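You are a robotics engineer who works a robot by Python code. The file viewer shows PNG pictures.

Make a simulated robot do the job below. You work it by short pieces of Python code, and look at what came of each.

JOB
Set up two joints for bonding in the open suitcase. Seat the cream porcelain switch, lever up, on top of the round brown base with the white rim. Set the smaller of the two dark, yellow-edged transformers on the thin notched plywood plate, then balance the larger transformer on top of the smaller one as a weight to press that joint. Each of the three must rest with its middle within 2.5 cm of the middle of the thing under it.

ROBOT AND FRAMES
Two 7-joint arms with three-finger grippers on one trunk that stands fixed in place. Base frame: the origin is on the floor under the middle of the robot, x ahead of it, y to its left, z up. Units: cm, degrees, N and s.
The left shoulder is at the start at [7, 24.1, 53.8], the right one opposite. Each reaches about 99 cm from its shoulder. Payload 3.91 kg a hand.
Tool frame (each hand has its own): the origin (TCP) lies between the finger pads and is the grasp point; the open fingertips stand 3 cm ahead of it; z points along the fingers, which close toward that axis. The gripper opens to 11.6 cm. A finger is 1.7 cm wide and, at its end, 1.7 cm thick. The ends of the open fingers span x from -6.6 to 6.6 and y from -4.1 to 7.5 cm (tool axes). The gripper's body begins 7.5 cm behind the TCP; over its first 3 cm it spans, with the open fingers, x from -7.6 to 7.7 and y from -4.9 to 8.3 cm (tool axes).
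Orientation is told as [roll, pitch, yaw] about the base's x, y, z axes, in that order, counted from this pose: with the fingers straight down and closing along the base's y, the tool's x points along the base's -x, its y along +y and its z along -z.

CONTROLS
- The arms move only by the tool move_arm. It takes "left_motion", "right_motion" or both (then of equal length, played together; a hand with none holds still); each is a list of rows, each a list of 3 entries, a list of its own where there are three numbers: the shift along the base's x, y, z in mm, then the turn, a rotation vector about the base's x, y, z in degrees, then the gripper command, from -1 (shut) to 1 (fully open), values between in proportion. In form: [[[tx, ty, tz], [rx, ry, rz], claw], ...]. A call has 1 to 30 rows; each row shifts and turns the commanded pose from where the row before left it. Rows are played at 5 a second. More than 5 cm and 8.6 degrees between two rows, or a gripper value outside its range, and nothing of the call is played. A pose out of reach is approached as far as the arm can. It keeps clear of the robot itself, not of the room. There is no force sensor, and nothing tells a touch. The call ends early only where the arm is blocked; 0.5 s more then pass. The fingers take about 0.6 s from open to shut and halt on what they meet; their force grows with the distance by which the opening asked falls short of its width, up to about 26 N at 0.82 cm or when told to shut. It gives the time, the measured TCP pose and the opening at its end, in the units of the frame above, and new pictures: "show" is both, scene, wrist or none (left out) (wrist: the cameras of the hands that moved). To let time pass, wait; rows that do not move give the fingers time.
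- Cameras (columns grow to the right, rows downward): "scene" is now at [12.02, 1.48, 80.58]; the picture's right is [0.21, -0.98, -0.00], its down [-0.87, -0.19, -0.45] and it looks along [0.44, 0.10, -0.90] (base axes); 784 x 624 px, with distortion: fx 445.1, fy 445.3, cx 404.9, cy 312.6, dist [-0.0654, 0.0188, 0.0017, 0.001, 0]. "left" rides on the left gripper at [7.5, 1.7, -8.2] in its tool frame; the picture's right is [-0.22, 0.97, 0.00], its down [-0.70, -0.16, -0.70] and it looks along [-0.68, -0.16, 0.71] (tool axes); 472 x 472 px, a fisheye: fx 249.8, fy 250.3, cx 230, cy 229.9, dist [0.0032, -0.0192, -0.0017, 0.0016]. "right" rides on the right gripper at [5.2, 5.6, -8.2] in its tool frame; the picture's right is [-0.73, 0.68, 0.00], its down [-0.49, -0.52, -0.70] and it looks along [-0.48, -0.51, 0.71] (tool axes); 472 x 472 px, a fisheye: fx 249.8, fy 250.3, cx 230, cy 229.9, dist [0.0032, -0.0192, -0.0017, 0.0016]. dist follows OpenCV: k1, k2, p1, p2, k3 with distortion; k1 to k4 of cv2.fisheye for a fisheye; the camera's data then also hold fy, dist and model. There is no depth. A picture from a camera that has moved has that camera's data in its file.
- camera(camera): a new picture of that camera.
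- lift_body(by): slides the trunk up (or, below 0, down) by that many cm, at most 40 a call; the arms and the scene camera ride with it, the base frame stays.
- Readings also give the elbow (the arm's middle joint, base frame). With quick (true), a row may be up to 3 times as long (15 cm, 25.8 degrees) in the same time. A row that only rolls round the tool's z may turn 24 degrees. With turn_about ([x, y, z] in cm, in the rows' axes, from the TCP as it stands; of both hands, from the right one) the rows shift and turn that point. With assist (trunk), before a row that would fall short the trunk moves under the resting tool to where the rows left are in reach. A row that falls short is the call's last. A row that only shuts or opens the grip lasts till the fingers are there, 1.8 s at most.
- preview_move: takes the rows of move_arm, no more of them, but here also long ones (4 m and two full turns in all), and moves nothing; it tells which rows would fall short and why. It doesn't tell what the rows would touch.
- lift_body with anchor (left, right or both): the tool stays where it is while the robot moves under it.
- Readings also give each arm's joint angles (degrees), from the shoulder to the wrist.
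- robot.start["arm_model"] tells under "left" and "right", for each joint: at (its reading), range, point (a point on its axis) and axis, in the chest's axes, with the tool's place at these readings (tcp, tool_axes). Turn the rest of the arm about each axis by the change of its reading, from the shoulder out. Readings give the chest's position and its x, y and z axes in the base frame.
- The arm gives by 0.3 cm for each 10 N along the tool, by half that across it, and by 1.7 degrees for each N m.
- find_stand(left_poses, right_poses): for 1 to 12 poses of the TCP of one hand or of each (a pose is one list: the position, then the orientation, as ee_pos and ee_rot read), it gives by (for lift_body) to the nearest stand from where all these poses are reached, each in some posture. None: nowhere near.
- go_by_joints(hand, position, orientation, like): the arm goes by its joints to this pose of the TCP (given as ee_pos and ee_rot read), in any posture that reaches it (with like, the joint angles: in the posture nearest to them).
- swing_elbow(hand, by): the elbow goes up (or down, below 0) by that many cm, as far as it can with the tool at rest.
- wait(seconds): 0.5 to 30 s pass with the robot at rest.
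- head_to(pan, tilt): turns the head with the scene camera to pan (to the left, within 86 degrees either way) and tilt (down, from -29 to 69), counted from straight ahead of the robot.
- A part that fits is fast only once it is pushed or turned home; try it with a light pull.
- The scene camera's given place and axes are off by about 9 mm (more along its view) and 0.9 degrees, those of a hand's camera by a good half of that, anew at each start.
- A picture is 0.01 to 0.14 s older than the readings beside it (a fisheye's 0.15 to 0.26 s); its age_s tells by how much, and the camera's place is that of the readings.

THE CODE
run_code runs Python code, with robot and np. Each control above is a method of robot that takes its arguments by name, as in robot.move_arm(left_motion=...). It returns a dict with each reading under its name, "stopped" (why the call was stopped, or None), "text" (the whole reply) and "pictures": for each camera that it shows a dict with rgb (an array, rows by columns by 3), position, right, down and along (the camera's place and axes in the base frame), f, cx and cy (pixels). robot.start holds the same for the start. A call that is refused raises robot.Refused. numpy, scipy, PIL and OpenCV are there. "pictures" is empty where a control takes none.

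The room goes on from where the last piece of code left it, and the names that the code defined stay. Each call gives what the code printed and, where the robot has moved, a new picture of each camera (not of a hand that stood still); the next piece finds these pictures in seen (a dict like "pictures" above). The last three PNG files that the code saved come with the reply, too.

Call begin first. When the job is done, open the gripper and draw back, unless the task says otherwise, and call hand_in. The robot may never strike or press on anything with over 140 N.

Request:
begin()

```text
The code runs in /workdir/runs/start0.
time: 0.0
left_ee_pos: [60.76, 19.42, 32.04]
left_ee_rot: [0.0, 0.0, 0.0]
left_grip_width: 11.59
left_joint angles: [143.0, -2.2, 4.7, 100.4, 11.3, -49.3, 19.2]
left_elbow: [31.98, 22.41, 81.51]
right_ee_pos: [53.51, -19.2, 21.4]
right_ee_rot: [0.0, 0.0, -0.1]
right_grip_width: 11.61
right_joint angles: [136.7, -1.3, 6.2, 112.8, -1.3, -27.7, 20.0]
right_elbow: [34.68, -22.79, 78.43]
trunk travel left (down, up): [-7.5, 76.5]
chest position: [0.2, 0.06, 53.67]
chest axes: [[1.0, 0.0002, -0.0042], [-0.0002, 1.0, 0.0], [0.0042, 0.0, 1.0]]
head pan, tilt: [12.4, 63.3]
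at 0 s; pictures: scene, right, left
```

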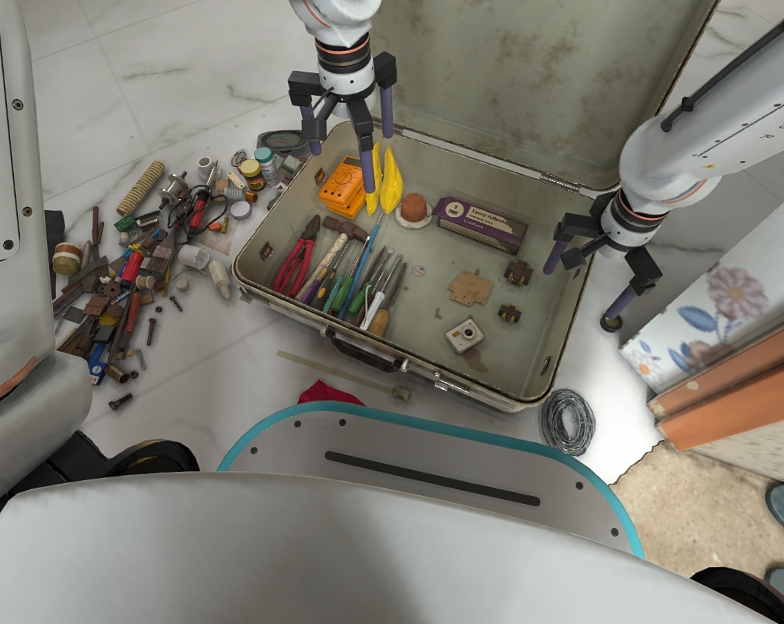

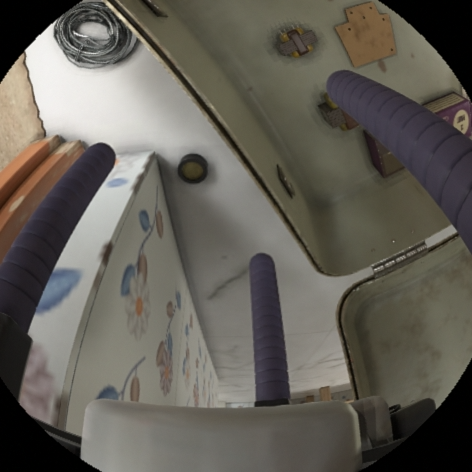

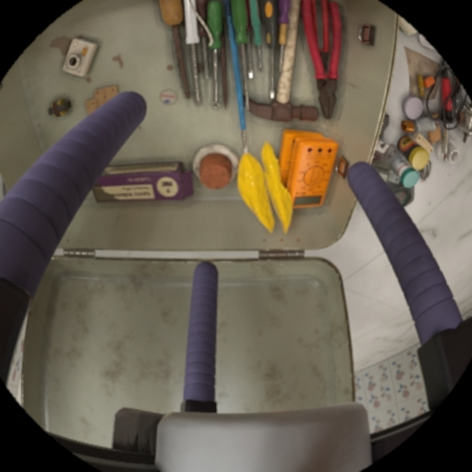

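```python
import numpy as np, cv2
from PIL import Image
s=robot.start
print(s.keys())
for k,p in s['pictures'].items():
    print(k,{a:(b if a!='rgb' else b.shape) for a,b in p.items()})
print(s['arm_model'])
def crop(p,box,scale,name):
    im=Image.fromarray(p['rgb']).crop(box)
    im=im.resize((im.width*scale,im.height*scale),Image.LANCZOS); im.save(name)
crop(s['pictures']['scene'],(380,170,580,380),5,'a.png')
crop(s['pictures']['left'],(30,10,260,220),4,'b.png')
crop(s['pictures']['right'],(250,0,472,180),4,'c.png')
```

```text
dict_keys(['stopped', 'text', 'time', 'left_ee_pos', 'left_ee_rot', 'left_grip_width', 'left_joint angles', 'left_elbow', 'right_ee_pos', 'right_ee_rot', 'right_grip_width', 'right_joint angles', 'right_elbow', 'trunk travel left (down, up)', 'chest position', 'chest axes', 'head pan, tilt', 'pictures', 'arm_model'])
scene {'position': array([12.02,  1.48, 80.58]), 'right': array([ 2.147e-01, -9.767e-01, -9.000e-04]), 'down': array([-0.8744, -0.1918, -0.4456]), 'along': array([ 0.4351,  0.0965, -0.8952]), 'f': 445.1, 'cx': 404.9, 'cy': 312.6, 'fy': 445.3, 'dist': array([-0.0654,  0.0188,  0.0017,  0.001 ,  0.    ]), 'model': 'radial', 'age_s': 0.035, 'rgb': (624, 784, 3)}
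right {'position': array([ 48.21, -13.6 ,  29.62]), 'right': array([ 7.304e-01,  6.830e-01, -4.000e-04]), 'down': array([ 0.4874, -0.5208,  0.7008]), 'along': array([ 0.4785, -0.5122, -0.7133]), 'f': 249.8, 'cx': 230.0, 'cy': 229.9, 'fy': 250.3, 'dist': array([ 0.0032, -0.0192, -0.0017,  0.0016]), 'model': 'fisheye', 'age_s': 0.205, 'rgb': (472, 472, 3)}
left {'position': array([53.24, 21.15, 40.37]), 'right': array([ 2.241e-01,  9.746e-01, -8.000e-04]), 'down': array([ 0.6957, -0.1594,  0.7005]), 'along': array([ 0.6826, -0.1576, -0.7136]), 'f': 249.8, 'cx': 230.0, 'cy': 229.9, 'fy': 250.3, 'dist': array([ 0.0032, -0.0192, -0.0017,  0.0016]), 'model': 'fisheye', 'age_s': 0.191, 'rgb': (472, 472, 3)}
{'left': {'at': [142.95, -2.2, 4.67, 100.39, 11.32, -49.3, 19.17], 'range': [[-66.0, 170.0], [-23.0, 147.0], [-147.0, 147.0], [2.0, 144.0], [-164.0, 164.0], [-164.0, 164.0], [-172.0, 172.0]], 'point': [[6.77, 16.51, 0.07], [6.77, 24.1, 0.07], [13.42, 23.67, 8.95], [31.52, 22.42, 27.73], [42.33, 21.33, 20.78], [60.23, 19.39, 1.32], [60.27, 19.39, -4.18]], 'axis': [[0.0, -1.0, 0.0], [-0.8007, 0.0, 0.5991], [-0.5987, 0.0383, -0.8001], [0.0881, 0.9959, -0.0182], [-0.6751, 0.0732, 0.734], [-0.288, -0.818, 0.498], [-0.0075, -0.0001, 1.0]], 'slides': [False, False, False, False, False, False, False], 'tcp': [60.4, 19.4, -21.18], 'tool_axes': [[-1.0, -0.0001, -0.0075], [-0.0001, 1.0, 0.0001], [0.0075, 0.0001, -1.0]]}, 'right': {'at': [136.65, -1.26, 6.17, 112.79, -1.27, -27.75, 19.96], 'range': [[-66.0, 170.0], [-23.0, 147.0], [-147.0, 147.0], [2.0, 144.0], [-164.0, 164.0], [-164.0, 164.0], [-172.0, 172.0]], 'point': [[6.77, -16.51, 0.07], [6.77, -24.1, 0.07], [14.36, -23.86, 8.17], [34.42, -22.94, 24.86], [42.41, -21.6, 14.83], [53.09, -19.2, -9.31], [53.13, -19.2, -14.81]], 'axis':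 [[0.0, -1.0, 0.0], [0.7301, 0.0, -0.6834], [0.6832, 0.0219, 0.7299], [-0.0934, 0.994, 0.0576], [0.403, 0.0906, -0.9107], [0.2999, -0.814, -0.4975], [0.0078, -0.0004, -1.0]], 'slides': [False, False, False, False, False, False, False], 'tcp': [53.27, -19.21, -31.81], 'tool_axes': [[-1.0, -0.0004, -0.0078], [-0.0004, 1.0, -0.0004], [0.0078, -0.0004, -1.0]]}}
at 0 s; pictures: a.png, b.png, c.png
```

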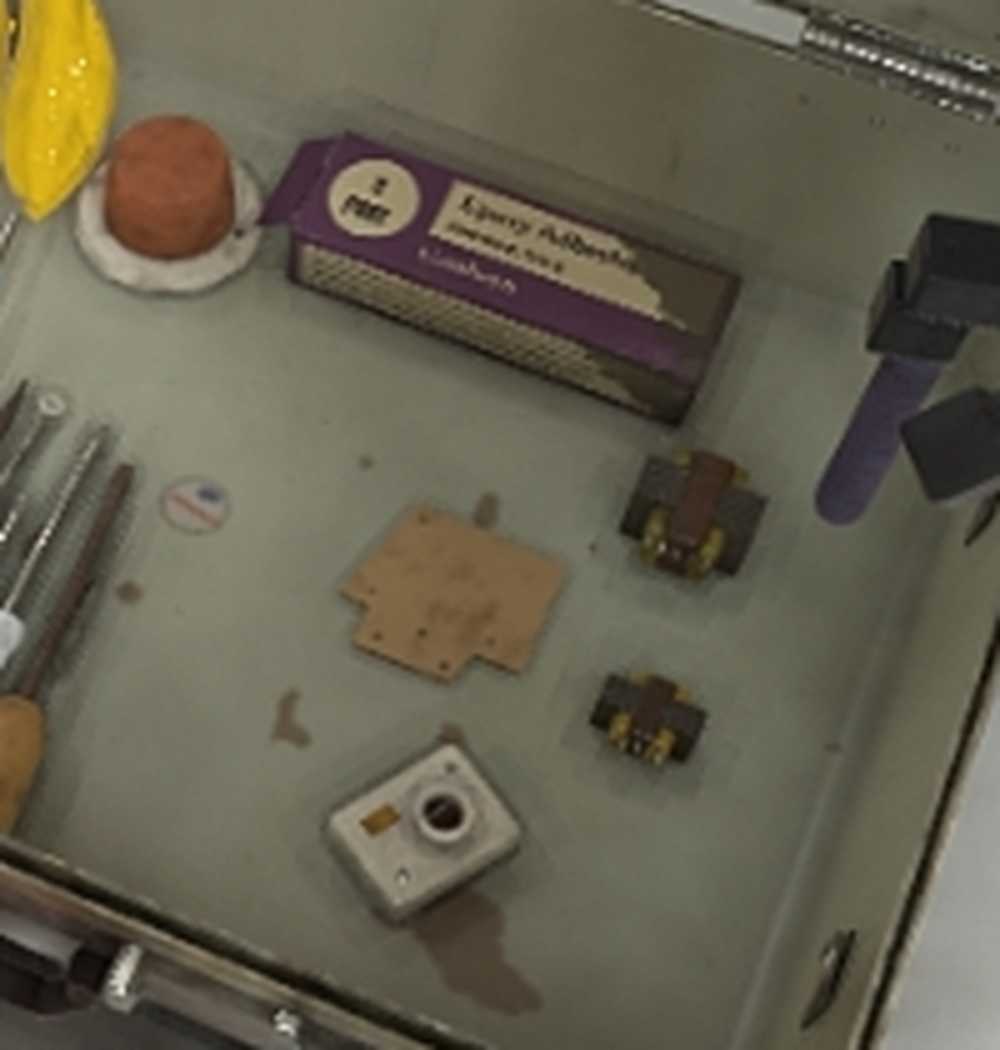

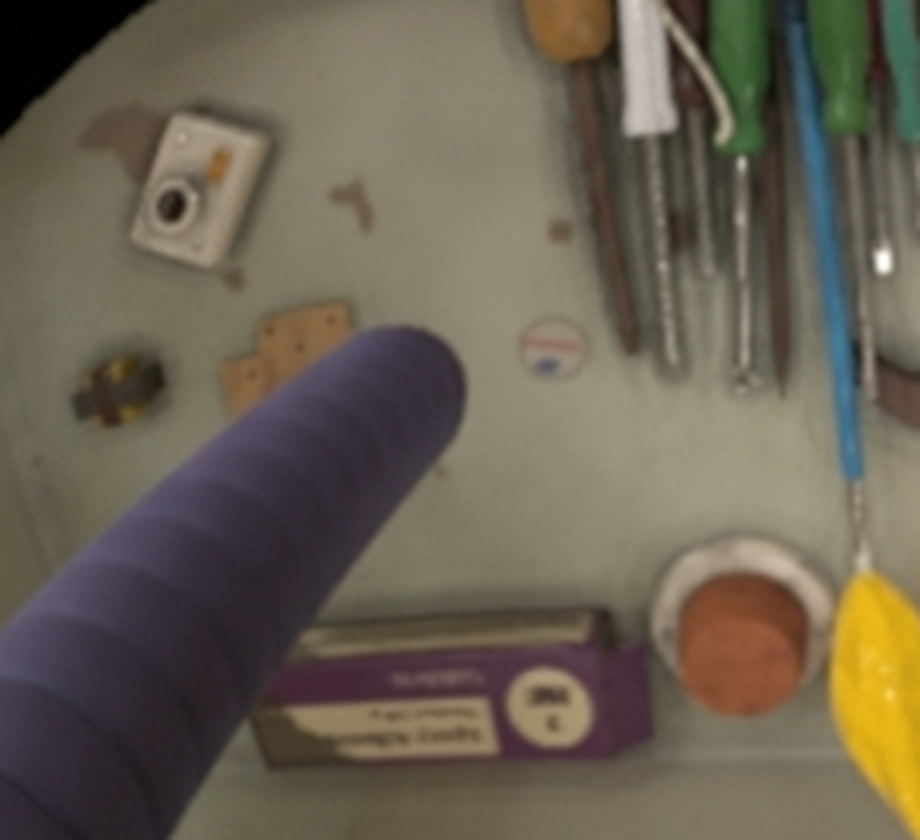

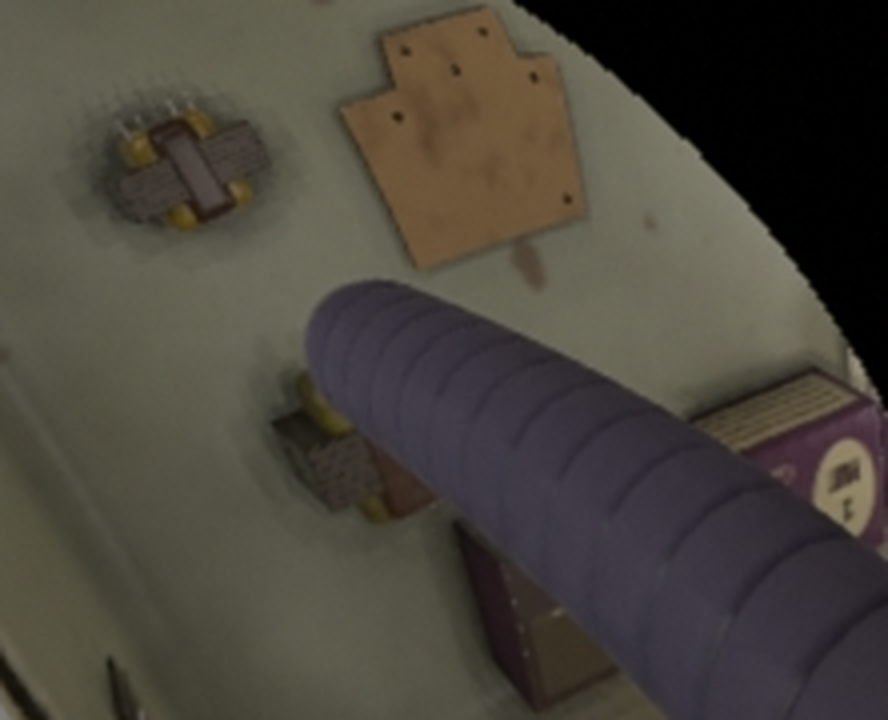

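```python
from scipy.spatial.transform import Rotation as Rot
def Kof(p): return np.array([[p['f'],0,p['cx']],[0,p['fy'],p['cy']],[0,0,1.]])
def Rof(p): return np.stack([p['right'],p['down'],p['along']],1)
def ray(p,uv):
    pt=np.array([[uv]],float)
    if p['model']=='fisheye':
        x=(uv[0]-p['cx'])/p['f']; y=(uv[1]-p['cy'])/p['fy']
        td=np.hypot(x,y); th=td; k=p['dist']
        for i in range(20):
            th=td/(1+k[0]*th**2+k[1]*th**4+k[2]*th**6+k[3]*th**8)
        d=np.array([np.sin(th)*x/td,np.sin(th)*y/td,np.cos(th)])
    else:
        n=cv2.undistortPoints(pt,Kof(p),np.array(p['dist']))[0,0]
        d=np.array([n[0],n[1],1.]); d/=np.linalg.norm(d)
    return np.array(p['position'],float),Rof(p)@d
def proj(p,X):
    X=np.atleast_2d(np.array(X,float)); c=(X-p['position'])@Rof(p)
    if p['model']=='fisheye':
        r=np.hypot(c[:,0],c[:,1]); th=np.arctan2(r,c[:,2]); k=p['dist']
        td=th*(1+k[0]*th**2+k[1]*th**4+k[2]*th**6+k[3]*th**8)
        return np.stack([p['cx']+p['f']*td*c[:,0]/r,p['cy']+p['fy']*td*c[:,1]/r],1)
    return cv2.projectPoints(c,np.zeros(3),np.zeros(3),Kof(p),np.array(p['dist']))[0][:,0]
def onz(p,uv,z):
    o,d=ray(p,uv); return o+d*(z-o[2])/d[2]
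def tri(obs):
    A=np.zeros((3,3));b=np.zeros(3);rs=[ray(p,uv) for p,uv in obs]
    for o,d in rs:
        M=np.eye(3)-np.outer(d,d);A+=M;b+=M@o
    X=np.linalg.solve(A,b)
    return X.round(2),[round(float(np.linalg.norm(np.cross(X-o,d))),2) for o,d in rs]
P0=s['pictures']
S=lambda x,y:(P0['scene'],(380+x/5-.5,170+y/5-.5))
L=lambda x,y:(P0['left'],(30+x/4-.5,10+y/4-.5))
R_=lambda x,y:(P0['right'],(250+x/4-.5,0+y/4-.5))
print('plate hole mid',tri([S(422,633),L(300,346),R_(456,69)]))
print('plate hole',tri([S(378,636),L(331,321),R_(483,32)]))
print('plate hole',tri([S(444,665),L(270,329),R_(405,51)]))
print('plate hole',tri([S(424,518),R_(567,199)]))
print('plate corner',tri([S(568,570),R_(420,268)]))
print('small top',tri([S(655,700),L(110,400),R_(197,175)]))
print('switch top',tri([S(442,812),L(172,205)]))
print('base top',tri([S(170,165),L(742,660)]))
print('sticker',tri([S(196,504),L(553,348)]))
print('box 2',tri([S(375,198),L(548,708),R_(848,487)]))
print('big', onz(*S(700,490),5))
```

```text
plate hole mid (array([55.82, -0.51,  2.17]), [0.51, 0.3, 0.48])
plate hole (array([55.38,  1.19,  2.09]), [0.5, 0.31, 0.49])
plate hole (array([54.58, -1.56,  2.15]), [0.54, 0.32, 0.46])
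plate hole (array([60.28, -0.19,  3.49]), [0.47, 0.47])
plate corner (array([58.7 , -6.08,  4.58]), [0.26, 0.26])
small top (array([53.76, -9.5 ,  3.89]), [0.74, 0.41, 0.62])
switch top (array([47.78, -2.57,  3.67]), [0.24, 0.24])
base top (array([74.15, 13.64,  5.66]), [0.5, 0.5])
sticker (array([60.16,  9.49,  1.92]), [0.33, 0.33])
box 2 (array([74.16,  4.89,  5.33]), [0.84, 0.16, 0.72])
big [ 63.56624911 -10.66191912   5.        ]
at 0 s; pictures: none, as the robot has not moved
```

```python
R0=np.diag([-1.,1,-1])
def Rtool(rpy): return Rot.from_euler('xyz',rpy,degrees=True).as_matrix()@R0
state={'last':s}
claw={'left':1.0,'right':1.0}
def pose(h): 
    r=state['last']; return np.array(r[h+'_ee_pos'],float),np.array(r[h+'_ee_rot'],float)
def rows_to(h,pos,rpy=None,step=2.5,astep=7,c=None):
    p,r=pose(h)
    if rpy is None: rpy=r
    d=np.array(pos,float)-p
    rv=np.degrees(Rot.from_matrix(Rtool(rpy)@Rtool(r).T).as_rotvec())
    n=int(max(1,np.ceil(np.linalg.norm(d)/step),np.ceil(np.linalg.norm(rv)/astep)))
    cc=claw[h] if c is None else c
    return [[list(map(float,d*10/n)),list(map(float,rv/n)),float(cc)] for i in range(n)]
def brief(r,h='right'):
    print('t',r['time'],h,r[h+'_ee_pos'],r[h+'_ee_rot'],'w',r[h+'_grip_width'],'q',r[h+'_joint angles'],'elb',r[h+'_elbow'],'chest',r['chest position'],'stopped',r['stopped'])
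def go(h,pos,rpy=None,step=2.5,astep=7,c=None,show='none',quiet=False):
    rows=rows_to(h,pos,rpy,step,astep,c)
    if c is not None: claw[h]=c
    for i in range(0,len(rows),30):
        r=robot.move_arm(**{h+'_motion':rows[i:i+30]},show=show)
        state['last']=r
        if r['stopped']: break
    if not quiet or r['stopped']: brief(r,h)
    return r
views=[]
def snap(cam='right',name=None):
    state['last']=robot.wait(seconds=0.5)
    r=robot.camera(camera=cam)
    p=r['pictures'][cam]
    if cam in('left','right'):
        p['tcp']=pose(cam)
    views.append(p)
    return p
print('rim', tri([(P0['scene'],(542,175)),(P0['right'],(425,246))]), tri([(P0['scene'],(579,187)),(P0['right'],(373,268))]))
print(robot.preview_move(right_motion=[[[0,0,40],[0,0,0],1],[[0,140,0],[0,0,0],1],[[0,0,-220],[0,0,0],1]])['text'])
go('right',[53.5,-19.2,25],[0,0,0])
go('right',[54,-6,25],[0,0,0])
p=snap(); print({a:b for a,b in p.items() if a!='rgb'})
```

```text
rim (array([ 80.37, -10.96,  13.3 ]), [0.81, 0.81]) (array([ 82.12, -19.36,  10.52]), [0.66, 0.66])
every row is in reach
t 1.6 right [53.4, -19.06, 25.12] [0.0, 0.1, -0.1] w 11.61 q [141.7, -0.6, 6.7, 114.1, 0.2, -32.2, 20.9] elb [32.32, -23.2, 80.93] chest [0.2, 0.06, 53.67] stopped None
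t 3.1 right [53.95, -5.96, 24.97] [-0.3, 0.0, 0.0] w 11.61 q [140.1, -13.3, 16.5, 106.8, 7.6, -36.5, 32.0] elb [32.11, -14.71, 79.24] chest [0.2, 0.09, 53.67] stopped None
{'position': array([48.81, -0.55, 33.08]), 'right': array([ 0.7312,  0.6821, -0.0045]), 'down': array([ 0.4902, -0.5209,  0.6988]), 'along': array([ 0.4744, -0.5131, -0.7153]), 'f': 249.8, 'cx': 230.0, 'cy': 229.9, 'fy': 250.3, 'dist': array([ 0.0032, -0.0192, -0.0017,  0.0016]), 'model': 'fisheye', 'age_s': 0.193, 'tcp': (array([53.97, -5.96, 24.98]), array([-0.2,  0. ,  0. ]))}
at 4 s; pictures: scene, right
```

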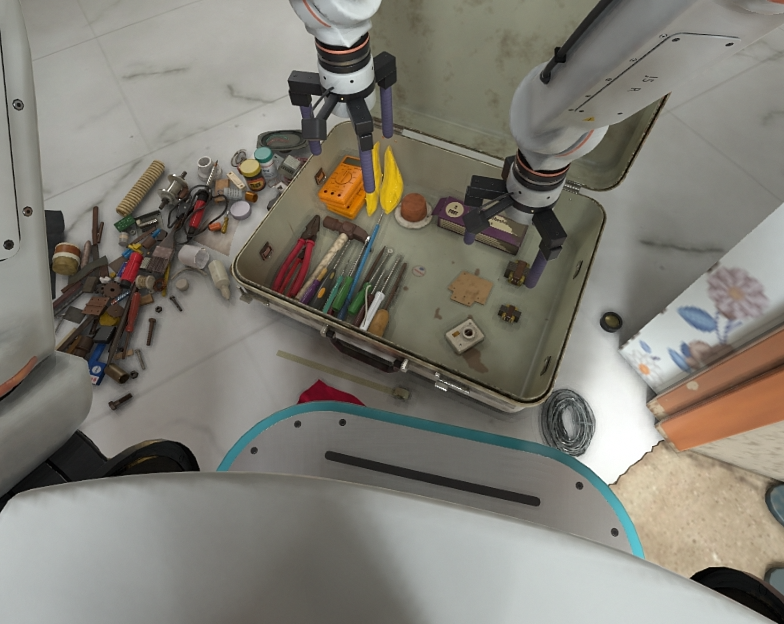

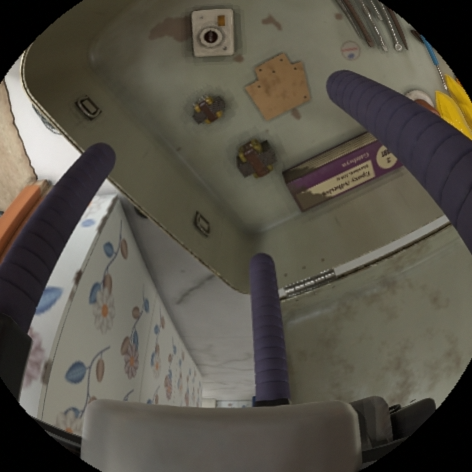

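```python
V={'v0':p}
def save(p,name,scale=2,box=None):
    im=Image.fromarray(p['rgb'])
    if box: im=im.crop(box)
    im.resize((int(im.width*scale),int(im.height*scale)),Image.BICUBIC).save(name)
go('right',[52,-4,19],[0,0,0]); 
go('right',[52,-4,14],[0,0,0]); V['v1']=snap()
go('right',[52,3,14],[0,0,0]); V['v2']=snap()
go('right',[60,-4,14],[0,0,0]); V['v3']=snap()
save(V['v1'],'a.png');save(V['v2'],'b.png');save(V['v3'],'c.png')
```

```text
t 4.8 right [52.09, -4.07, 19.14] [-0.2, 0.0, 0.0] w 11.61 q [133.7, -16.6, 17.2, 106.7, 3.6, -28.6, 34.3] elb [34.66, -12.96, 75.74] chest [0.2, 0.09, 53.63] stopped None
t 5.9 right [51.9, -4.19, 13.98] [0.4, 0.0, -0.1] w 11.61 q [126.7, -18.1, 15.0, 104.2, 2.1, -23.2, 32.6] elb [37.0, -11.65, 72.07] chest [0.21, 0.09, 53.63] stopped None
t 8.9 right [51.9, 3.17, 14.05] [-0.1, -0.1, 0.1] w 11.61 q [117.8, -8.2, 31.9, 97.4, -39.8, -38.3, 77.1] elb [40.41, -16.81, 68.3] chest [0.29, 0.03, 53.64] stopped None
t 10.7 right [60.11, -4.11, 13.86] [0.1, 0.0, 0.1] w 11.61 q [112.6, 2.1, 30.8, 88.1, -38.1, -45.6, 65.4] elb [42.29, -24.11, 65.29] chest [0.37, 0.03, 53.72] stopped None
at 11 s; pictures: scene, right, a.png, b.png, c.png
```

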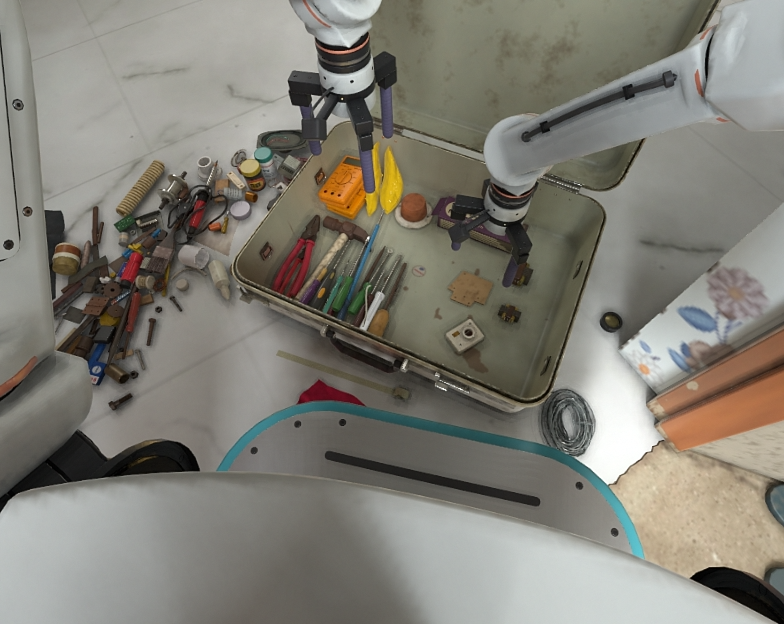

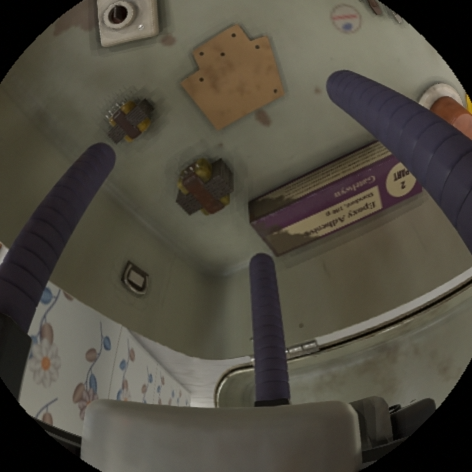

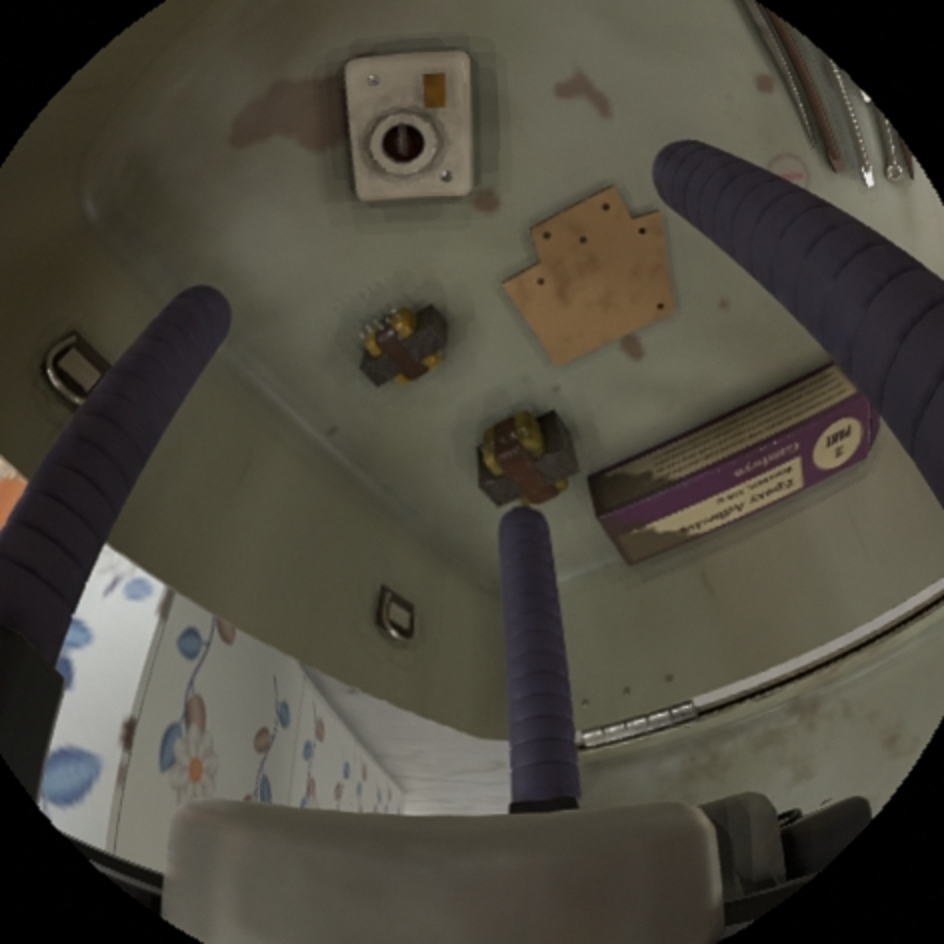

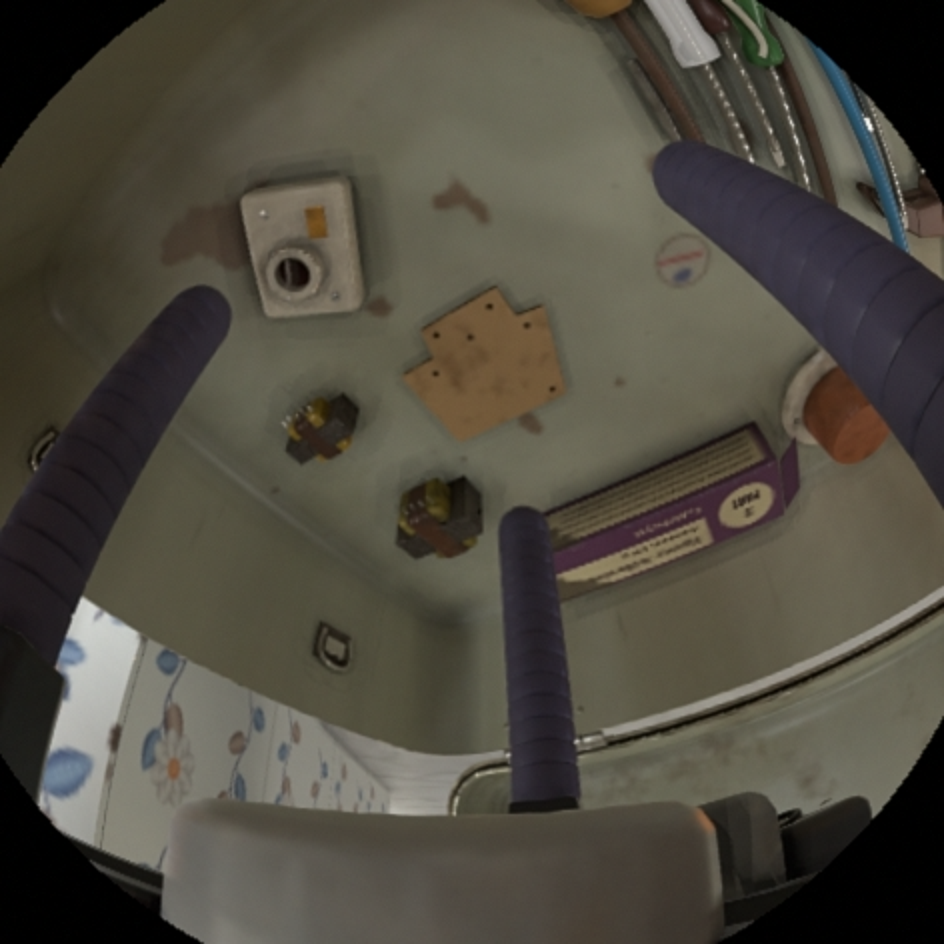

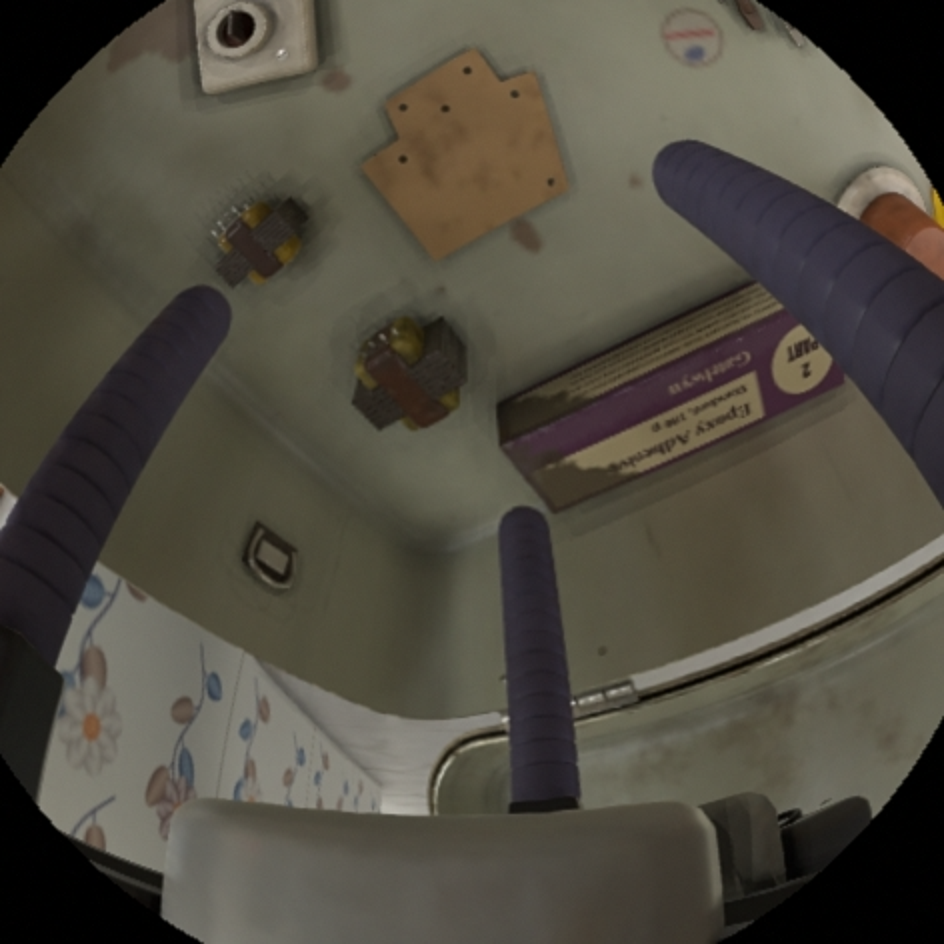

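```python
W=lambda k,x,y:(V[k],(x/2-.25,y/2-.25))
print('h1',tri([W('v1',583,240),W('v2',471,337),W('v3',445,108)]))
print('h2',tri([W('v1',606,206),W('v2',489,306),W('v3',467,70)]))
print('h6',tri([W('v1',660,306),W('v2',552,389),W('v3',551,182)]))
print('corner',tri([W('v1',559,366),W('v2',460,441),W('v3',437,260)]))
print('sw screw',tri([W('v1',446,176),W('v2',336,296),W('v3',281,55)]))
print('sw lever',tri([W('v1',402,143),W('v2',292,274),W('v3',236,30)]))
print('small',tri([W('v1',398,355),W('v2',314,439),W('v3',253,251)]))
print('big',tri([W('v1',526,478),W('v2',434,533),W('v3',406,394)]))
go('right',[56,-3,14],[0,0,50]); V['v4']=snap()
go('right',[58,-3,14],[0,0,-45]); V['v5']=snap()
go('right',[58,-3,14],[0,0,-90]); V['v6']=snap()
save(V['v4'],'a.png');save(V['v5'],'b.png');save(V['v6'],'c.png')
```

```text
h1 (array([55.51,  0.09,  1.49]), [0.03, 0.02, 0.01])
h2 (array([55.01,  1.85,  1.41]), [0.04, 0.05, 0.01])
h6 (array([60.67,  0.78,  1.49]), [0.02, 0.03, 0.01])
corner (array([59.68, -5.05,  1.61]), [0.07, 0.1, 0.04])
sw screw (array([49.23, -1.79,  2.7 ]), [0.05, 0.03, 0.02])
sw lever (array([47.1 , -1.79,  3.23]), [0.04, 0.08, 0.04])
small (array([53.05, -9.26,  2.92]), [0.05, 0.16, 0.1])
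big (array([ 62.35, -10.09,   3.9 ]), [0.14, 0.2, 0.07])
t 13.2 right [56.2, -2.85, 13.96] [-0.2, 0.1, 50.4] w 11.61 q [110.6, 7.6, 38.5, 95.4, -52.9, -49.8, 30.2] elb [42.24, -27.33, 64.51] chest [0.37, 0.03, 53.71] stopped None
t 16.8 right [57.77, -3.26, 14.02] [-0.1, -0.1, -45.2] w 11.61 q [117.8, -6.2, 23.4, 91.9, -25.7, -37.4, 102.4] elb [40.79, -18.75, 68.79] chest [0.25, 0.06, 53.99] stopped None
t 19.1 right [58.26, -2.8, 13.91] [-0.1, 0.0, -90.3] w 11.61 q [120.5, -14.5, 16.1, 91.3, -5.6, -33.5, 131.8] elb [39.17, -13.82, 69.47] chest [0.25, 0.07, 53.99] stopped None
at 20 s; pictures: scene, right, a.png, b.png, c.png
```

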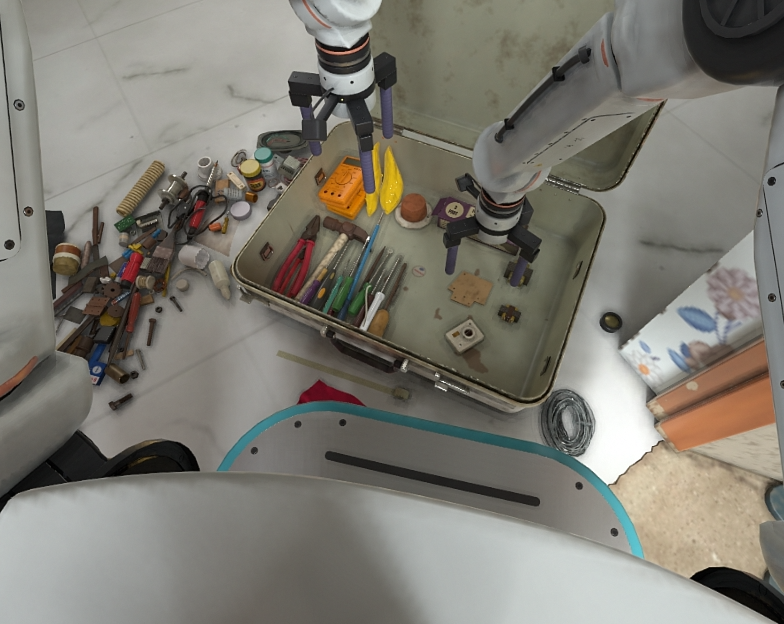

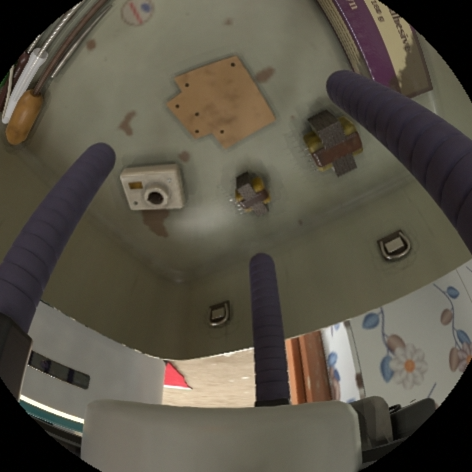

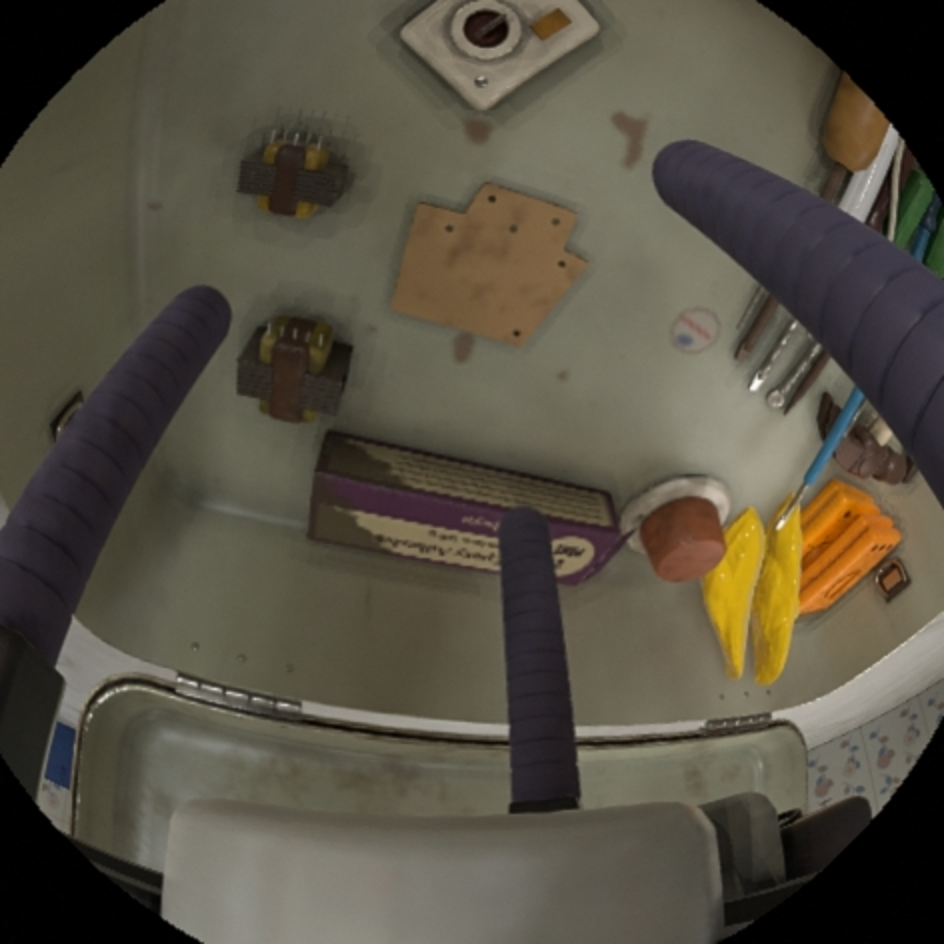

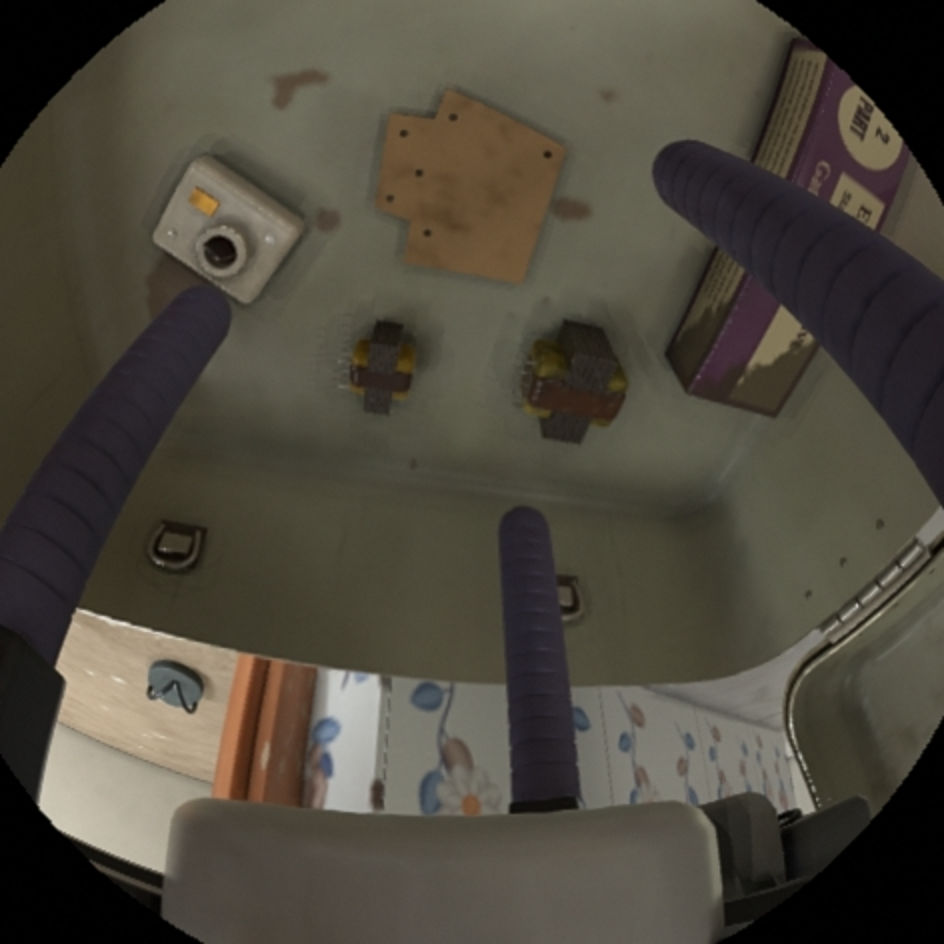

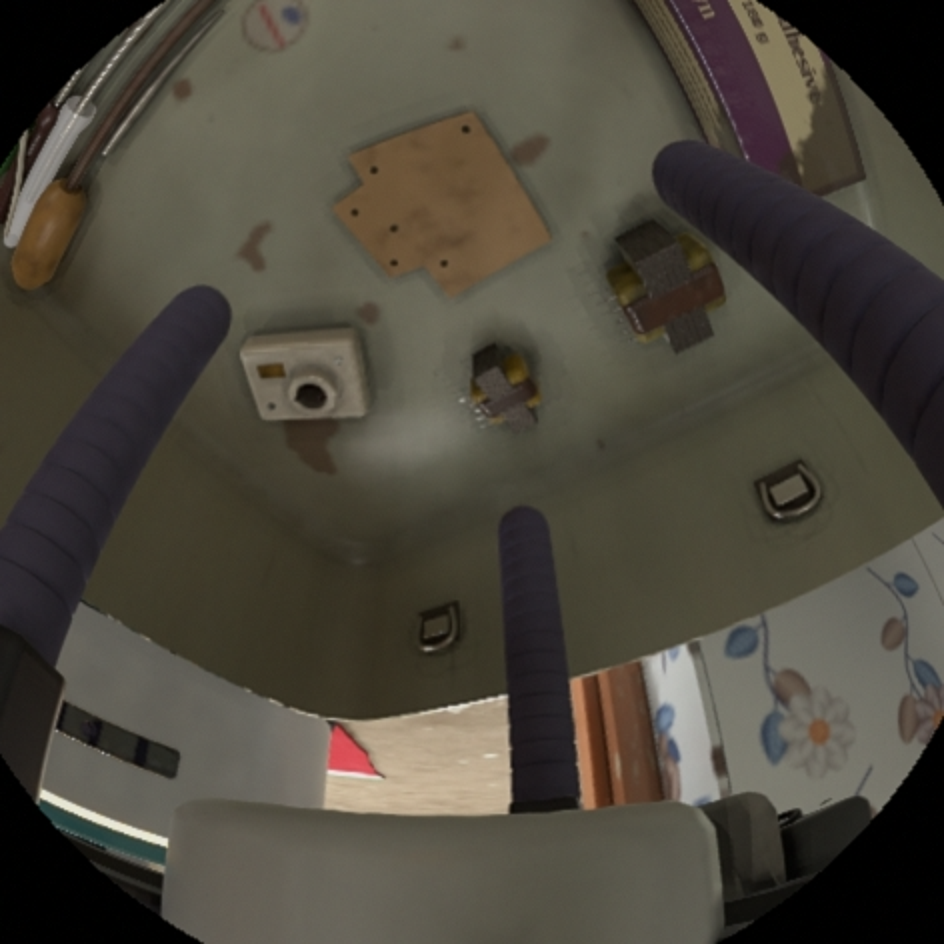

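```python
from scipy.optimize import least_squares
obs={
'h1':{'v1':(583,240),'v2':(471,337),'v3':(445,108),'v4':(513,229),'v5':(418,173),'v6':(394,228)},
'h2':{'v1':(606,206),'v2':(489,306),'v3':(467,70),'v4':(556,222),'v5':(403,133),'v6':(355,212)},
'h3':{'v1':(547,235),'v2':(436,335),'v3':(403,107),'v4':(492,199),'v5':(389,198),'v6':(394,263)},
'h4':{'v1':(541,281),'v2':(436,373),'v3':(403,159),'v4':(449,229),'v5':(427,233),'v6':(444,263)},
'h5':{'v1':(642,231),'v2':(527,325),'v3':(515,94),'v4':(562,264),'v5':(453,117),'v6':(374,170)},
'h6':{'v1':(660,306),'v2':(552,389),'v3':(551,182),'v4':(516,333),'v5':(547,154),'v6':(466,129)},
'scr':{'v1':(446,176),'v2':(336,296),'v3':(281,55),'v4':(481,82),'v5':(269,240)},
'scr2':{'v1':(373,79),'v2':(263,214),'v5':(173,233),'v6':(271,405)},
'spot':{'v1':(724,303),'v2':(619,381),'v3':(635,181),'v4':(563,375),'v5':(607,95),'v6':(457,44)},
'spot2':{'v1':(332,431),'v2':(274,490),'v4':(155,206),'v5':(413,464),'v6':(601,444)},
'blue':{'v2':(683,275),'v3':(694,53),'v4':(683,340),'v6':(291,15)},
}
def corr(p,x):
    q=dict(p);R=Rof(p);Rn=R@Rot.from_rotvec(np.radians(x[3:6])).as_matrix()
    q['position']=np.array(p['position'])+R@x[:3];q['right'],q['down'],q['along']=Rn.T
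    return q
names=list(obs);vs=['v1','v2','v3','v4','v5','v6']
X0=np.array([tri([W(k,*uv) for k,uv in obs[n].items()])[0] for n in names])
# fingertips (sphere centres) in tool frame
def tipsworld(p):
    t,r=p['tcp'];R=Rtool(r)
    return np.array([t+R@np.array([6.65*np.cos(a),6.65*np.sin(a),2.15]) for a in np.radians([90,210,330])])
def res(x):
    r=[];cs={}
    for i,k in enumerate(vs):
        cs[k]=corr(corr(V[k],x[:6]),x[6+6*i:12+6*i])
        r+=list(x[6+6*i:9+6*i]/0.04)+list(x[9+6*i:12+6*i]/0.1)
    X=x[6+6*len(vs):].reshape(-1,3)
    for n,Xp in zip(names,X):
        for k,uv in obs[n].items():
            r+=list((proj(cs[k],Xp)[0]-(np.array(uv)/2-.25))/0.4)
    r+=list(x[:3]/0.4)+list(x[3:6]/0.4)
    return np.array(r)
sol=least_squares(res,np.r_[np.zeros(6+6*len(vs)),X0.ravel()])
cal=sol.x[:6];print(cal.round(2),np.sqrt(np.mean(sol.fun**2)))
cov=np.linalg.inv(sol.jac.T@sol.jac);print(np.sqrt(np.diag(cov))[:6].round(2))
for n,X in zip(names,sol.x[6+6*len(vs):].reshape(-1,3)):print(n,X.round(2))
C={k:corr(corr(V[k],cal),sol.x[6+6*i:12+6*i]) for i,k in enumerate(vs)}
print(proj(V['v1'],tipsworld(V['v1']))*2,proj(C['v1'],tipsworld(V['v1']))*2)
def look(p,X,half=4,N=450,up=(1,0,0),gain=1.6):
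    # rectilinear virtual view centred on X
    X=np.array(X,float);o=np.array(p['position']);a=X-o;D=np.linalg.norm(a);a/=D
    r=np.cross(a,up);r/=np.linalg.norm(r);d=np.cross(a,r)
    f=N/2/(half/D)
    u,v=np.meshgrid(np.arange(N),np.arange(N))
    P=o+a+((u-N/2)/f)[...,None]*r+((v-N/2)/f)[...,None]*d
    m=proj(p,P.reshape(-1,3)).reshape(N,N,2).astype(np.float32)
    im=cv2.remap(p['rgb'],m[...,0],m[...,1],cv2.INTER_CUBIC)
    im=np.clip(im.astype(float)*gain,0,255).astype(np.uint8)
    return dict(position=o,right=r,down=d,along=a,f=f,fy=f,cx=N/2,cy=N/2,dist=np.zeros(5),model='radial',rgb=im)
def sheet(ps,name,cols=3):
    ims=[p['rgb'] if isinstance(p,dict) else p for p in ps]
    while len(ims)%cols: ims.append(np.zeros_like(ims[0]))
    Image.fromarray(np.vstack([np.hstack(ims[i:i+cols]) for i in range(0,len(ims),cols)])).save(name)
LS=[look(C[k],[53.2,-9.5,2.2],4,400,gain=2) for k in vs];sheet(LS,'a.png')
LB=[look(C[k],[62.4,-10.2,2.5],4,400,gain=2) for k in vs];sheet(LB,'b.png')
LW=[look(C[k],[47.3,-1.5,2.3],5,400) for k in vs];sheet(LW,'c.png')
```

```text
[-0.17  0.84  0.76  0.26  0.02  0.05] 0.5300377017893165
[0.08 0.28 0.29 0.18 0.23 0.23]
h1 [56.13 -0.82  1.33]
h2 [55.63  0.95  1.29]
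h3 [54.85 -1.84  1.34]
h4 [56.31 -3.53  1.31]
h5 [57.61  1.5   1.3 ]
h6 [61.34 -0.12  1.29]
scr [49.81 -2.69  2.66]
scr2 [45.13 -1.51  2.54]
spot [63.8   2.66  0.97]
spot2 [ 54.42 -17.42   1.19]
blue [60.94  8.75  1.  ]
[[661.76530516 212.95470013]
 [510.69311768 538.7108159 ]
 [203.48449392 348.16982907]] [[677.84022434 168.323561  ]
 [520.23212635 519.7672154 ]
 [200.20004073 311.46963562]]
at 20 s; pictures: a.png, b.png, c.png
```

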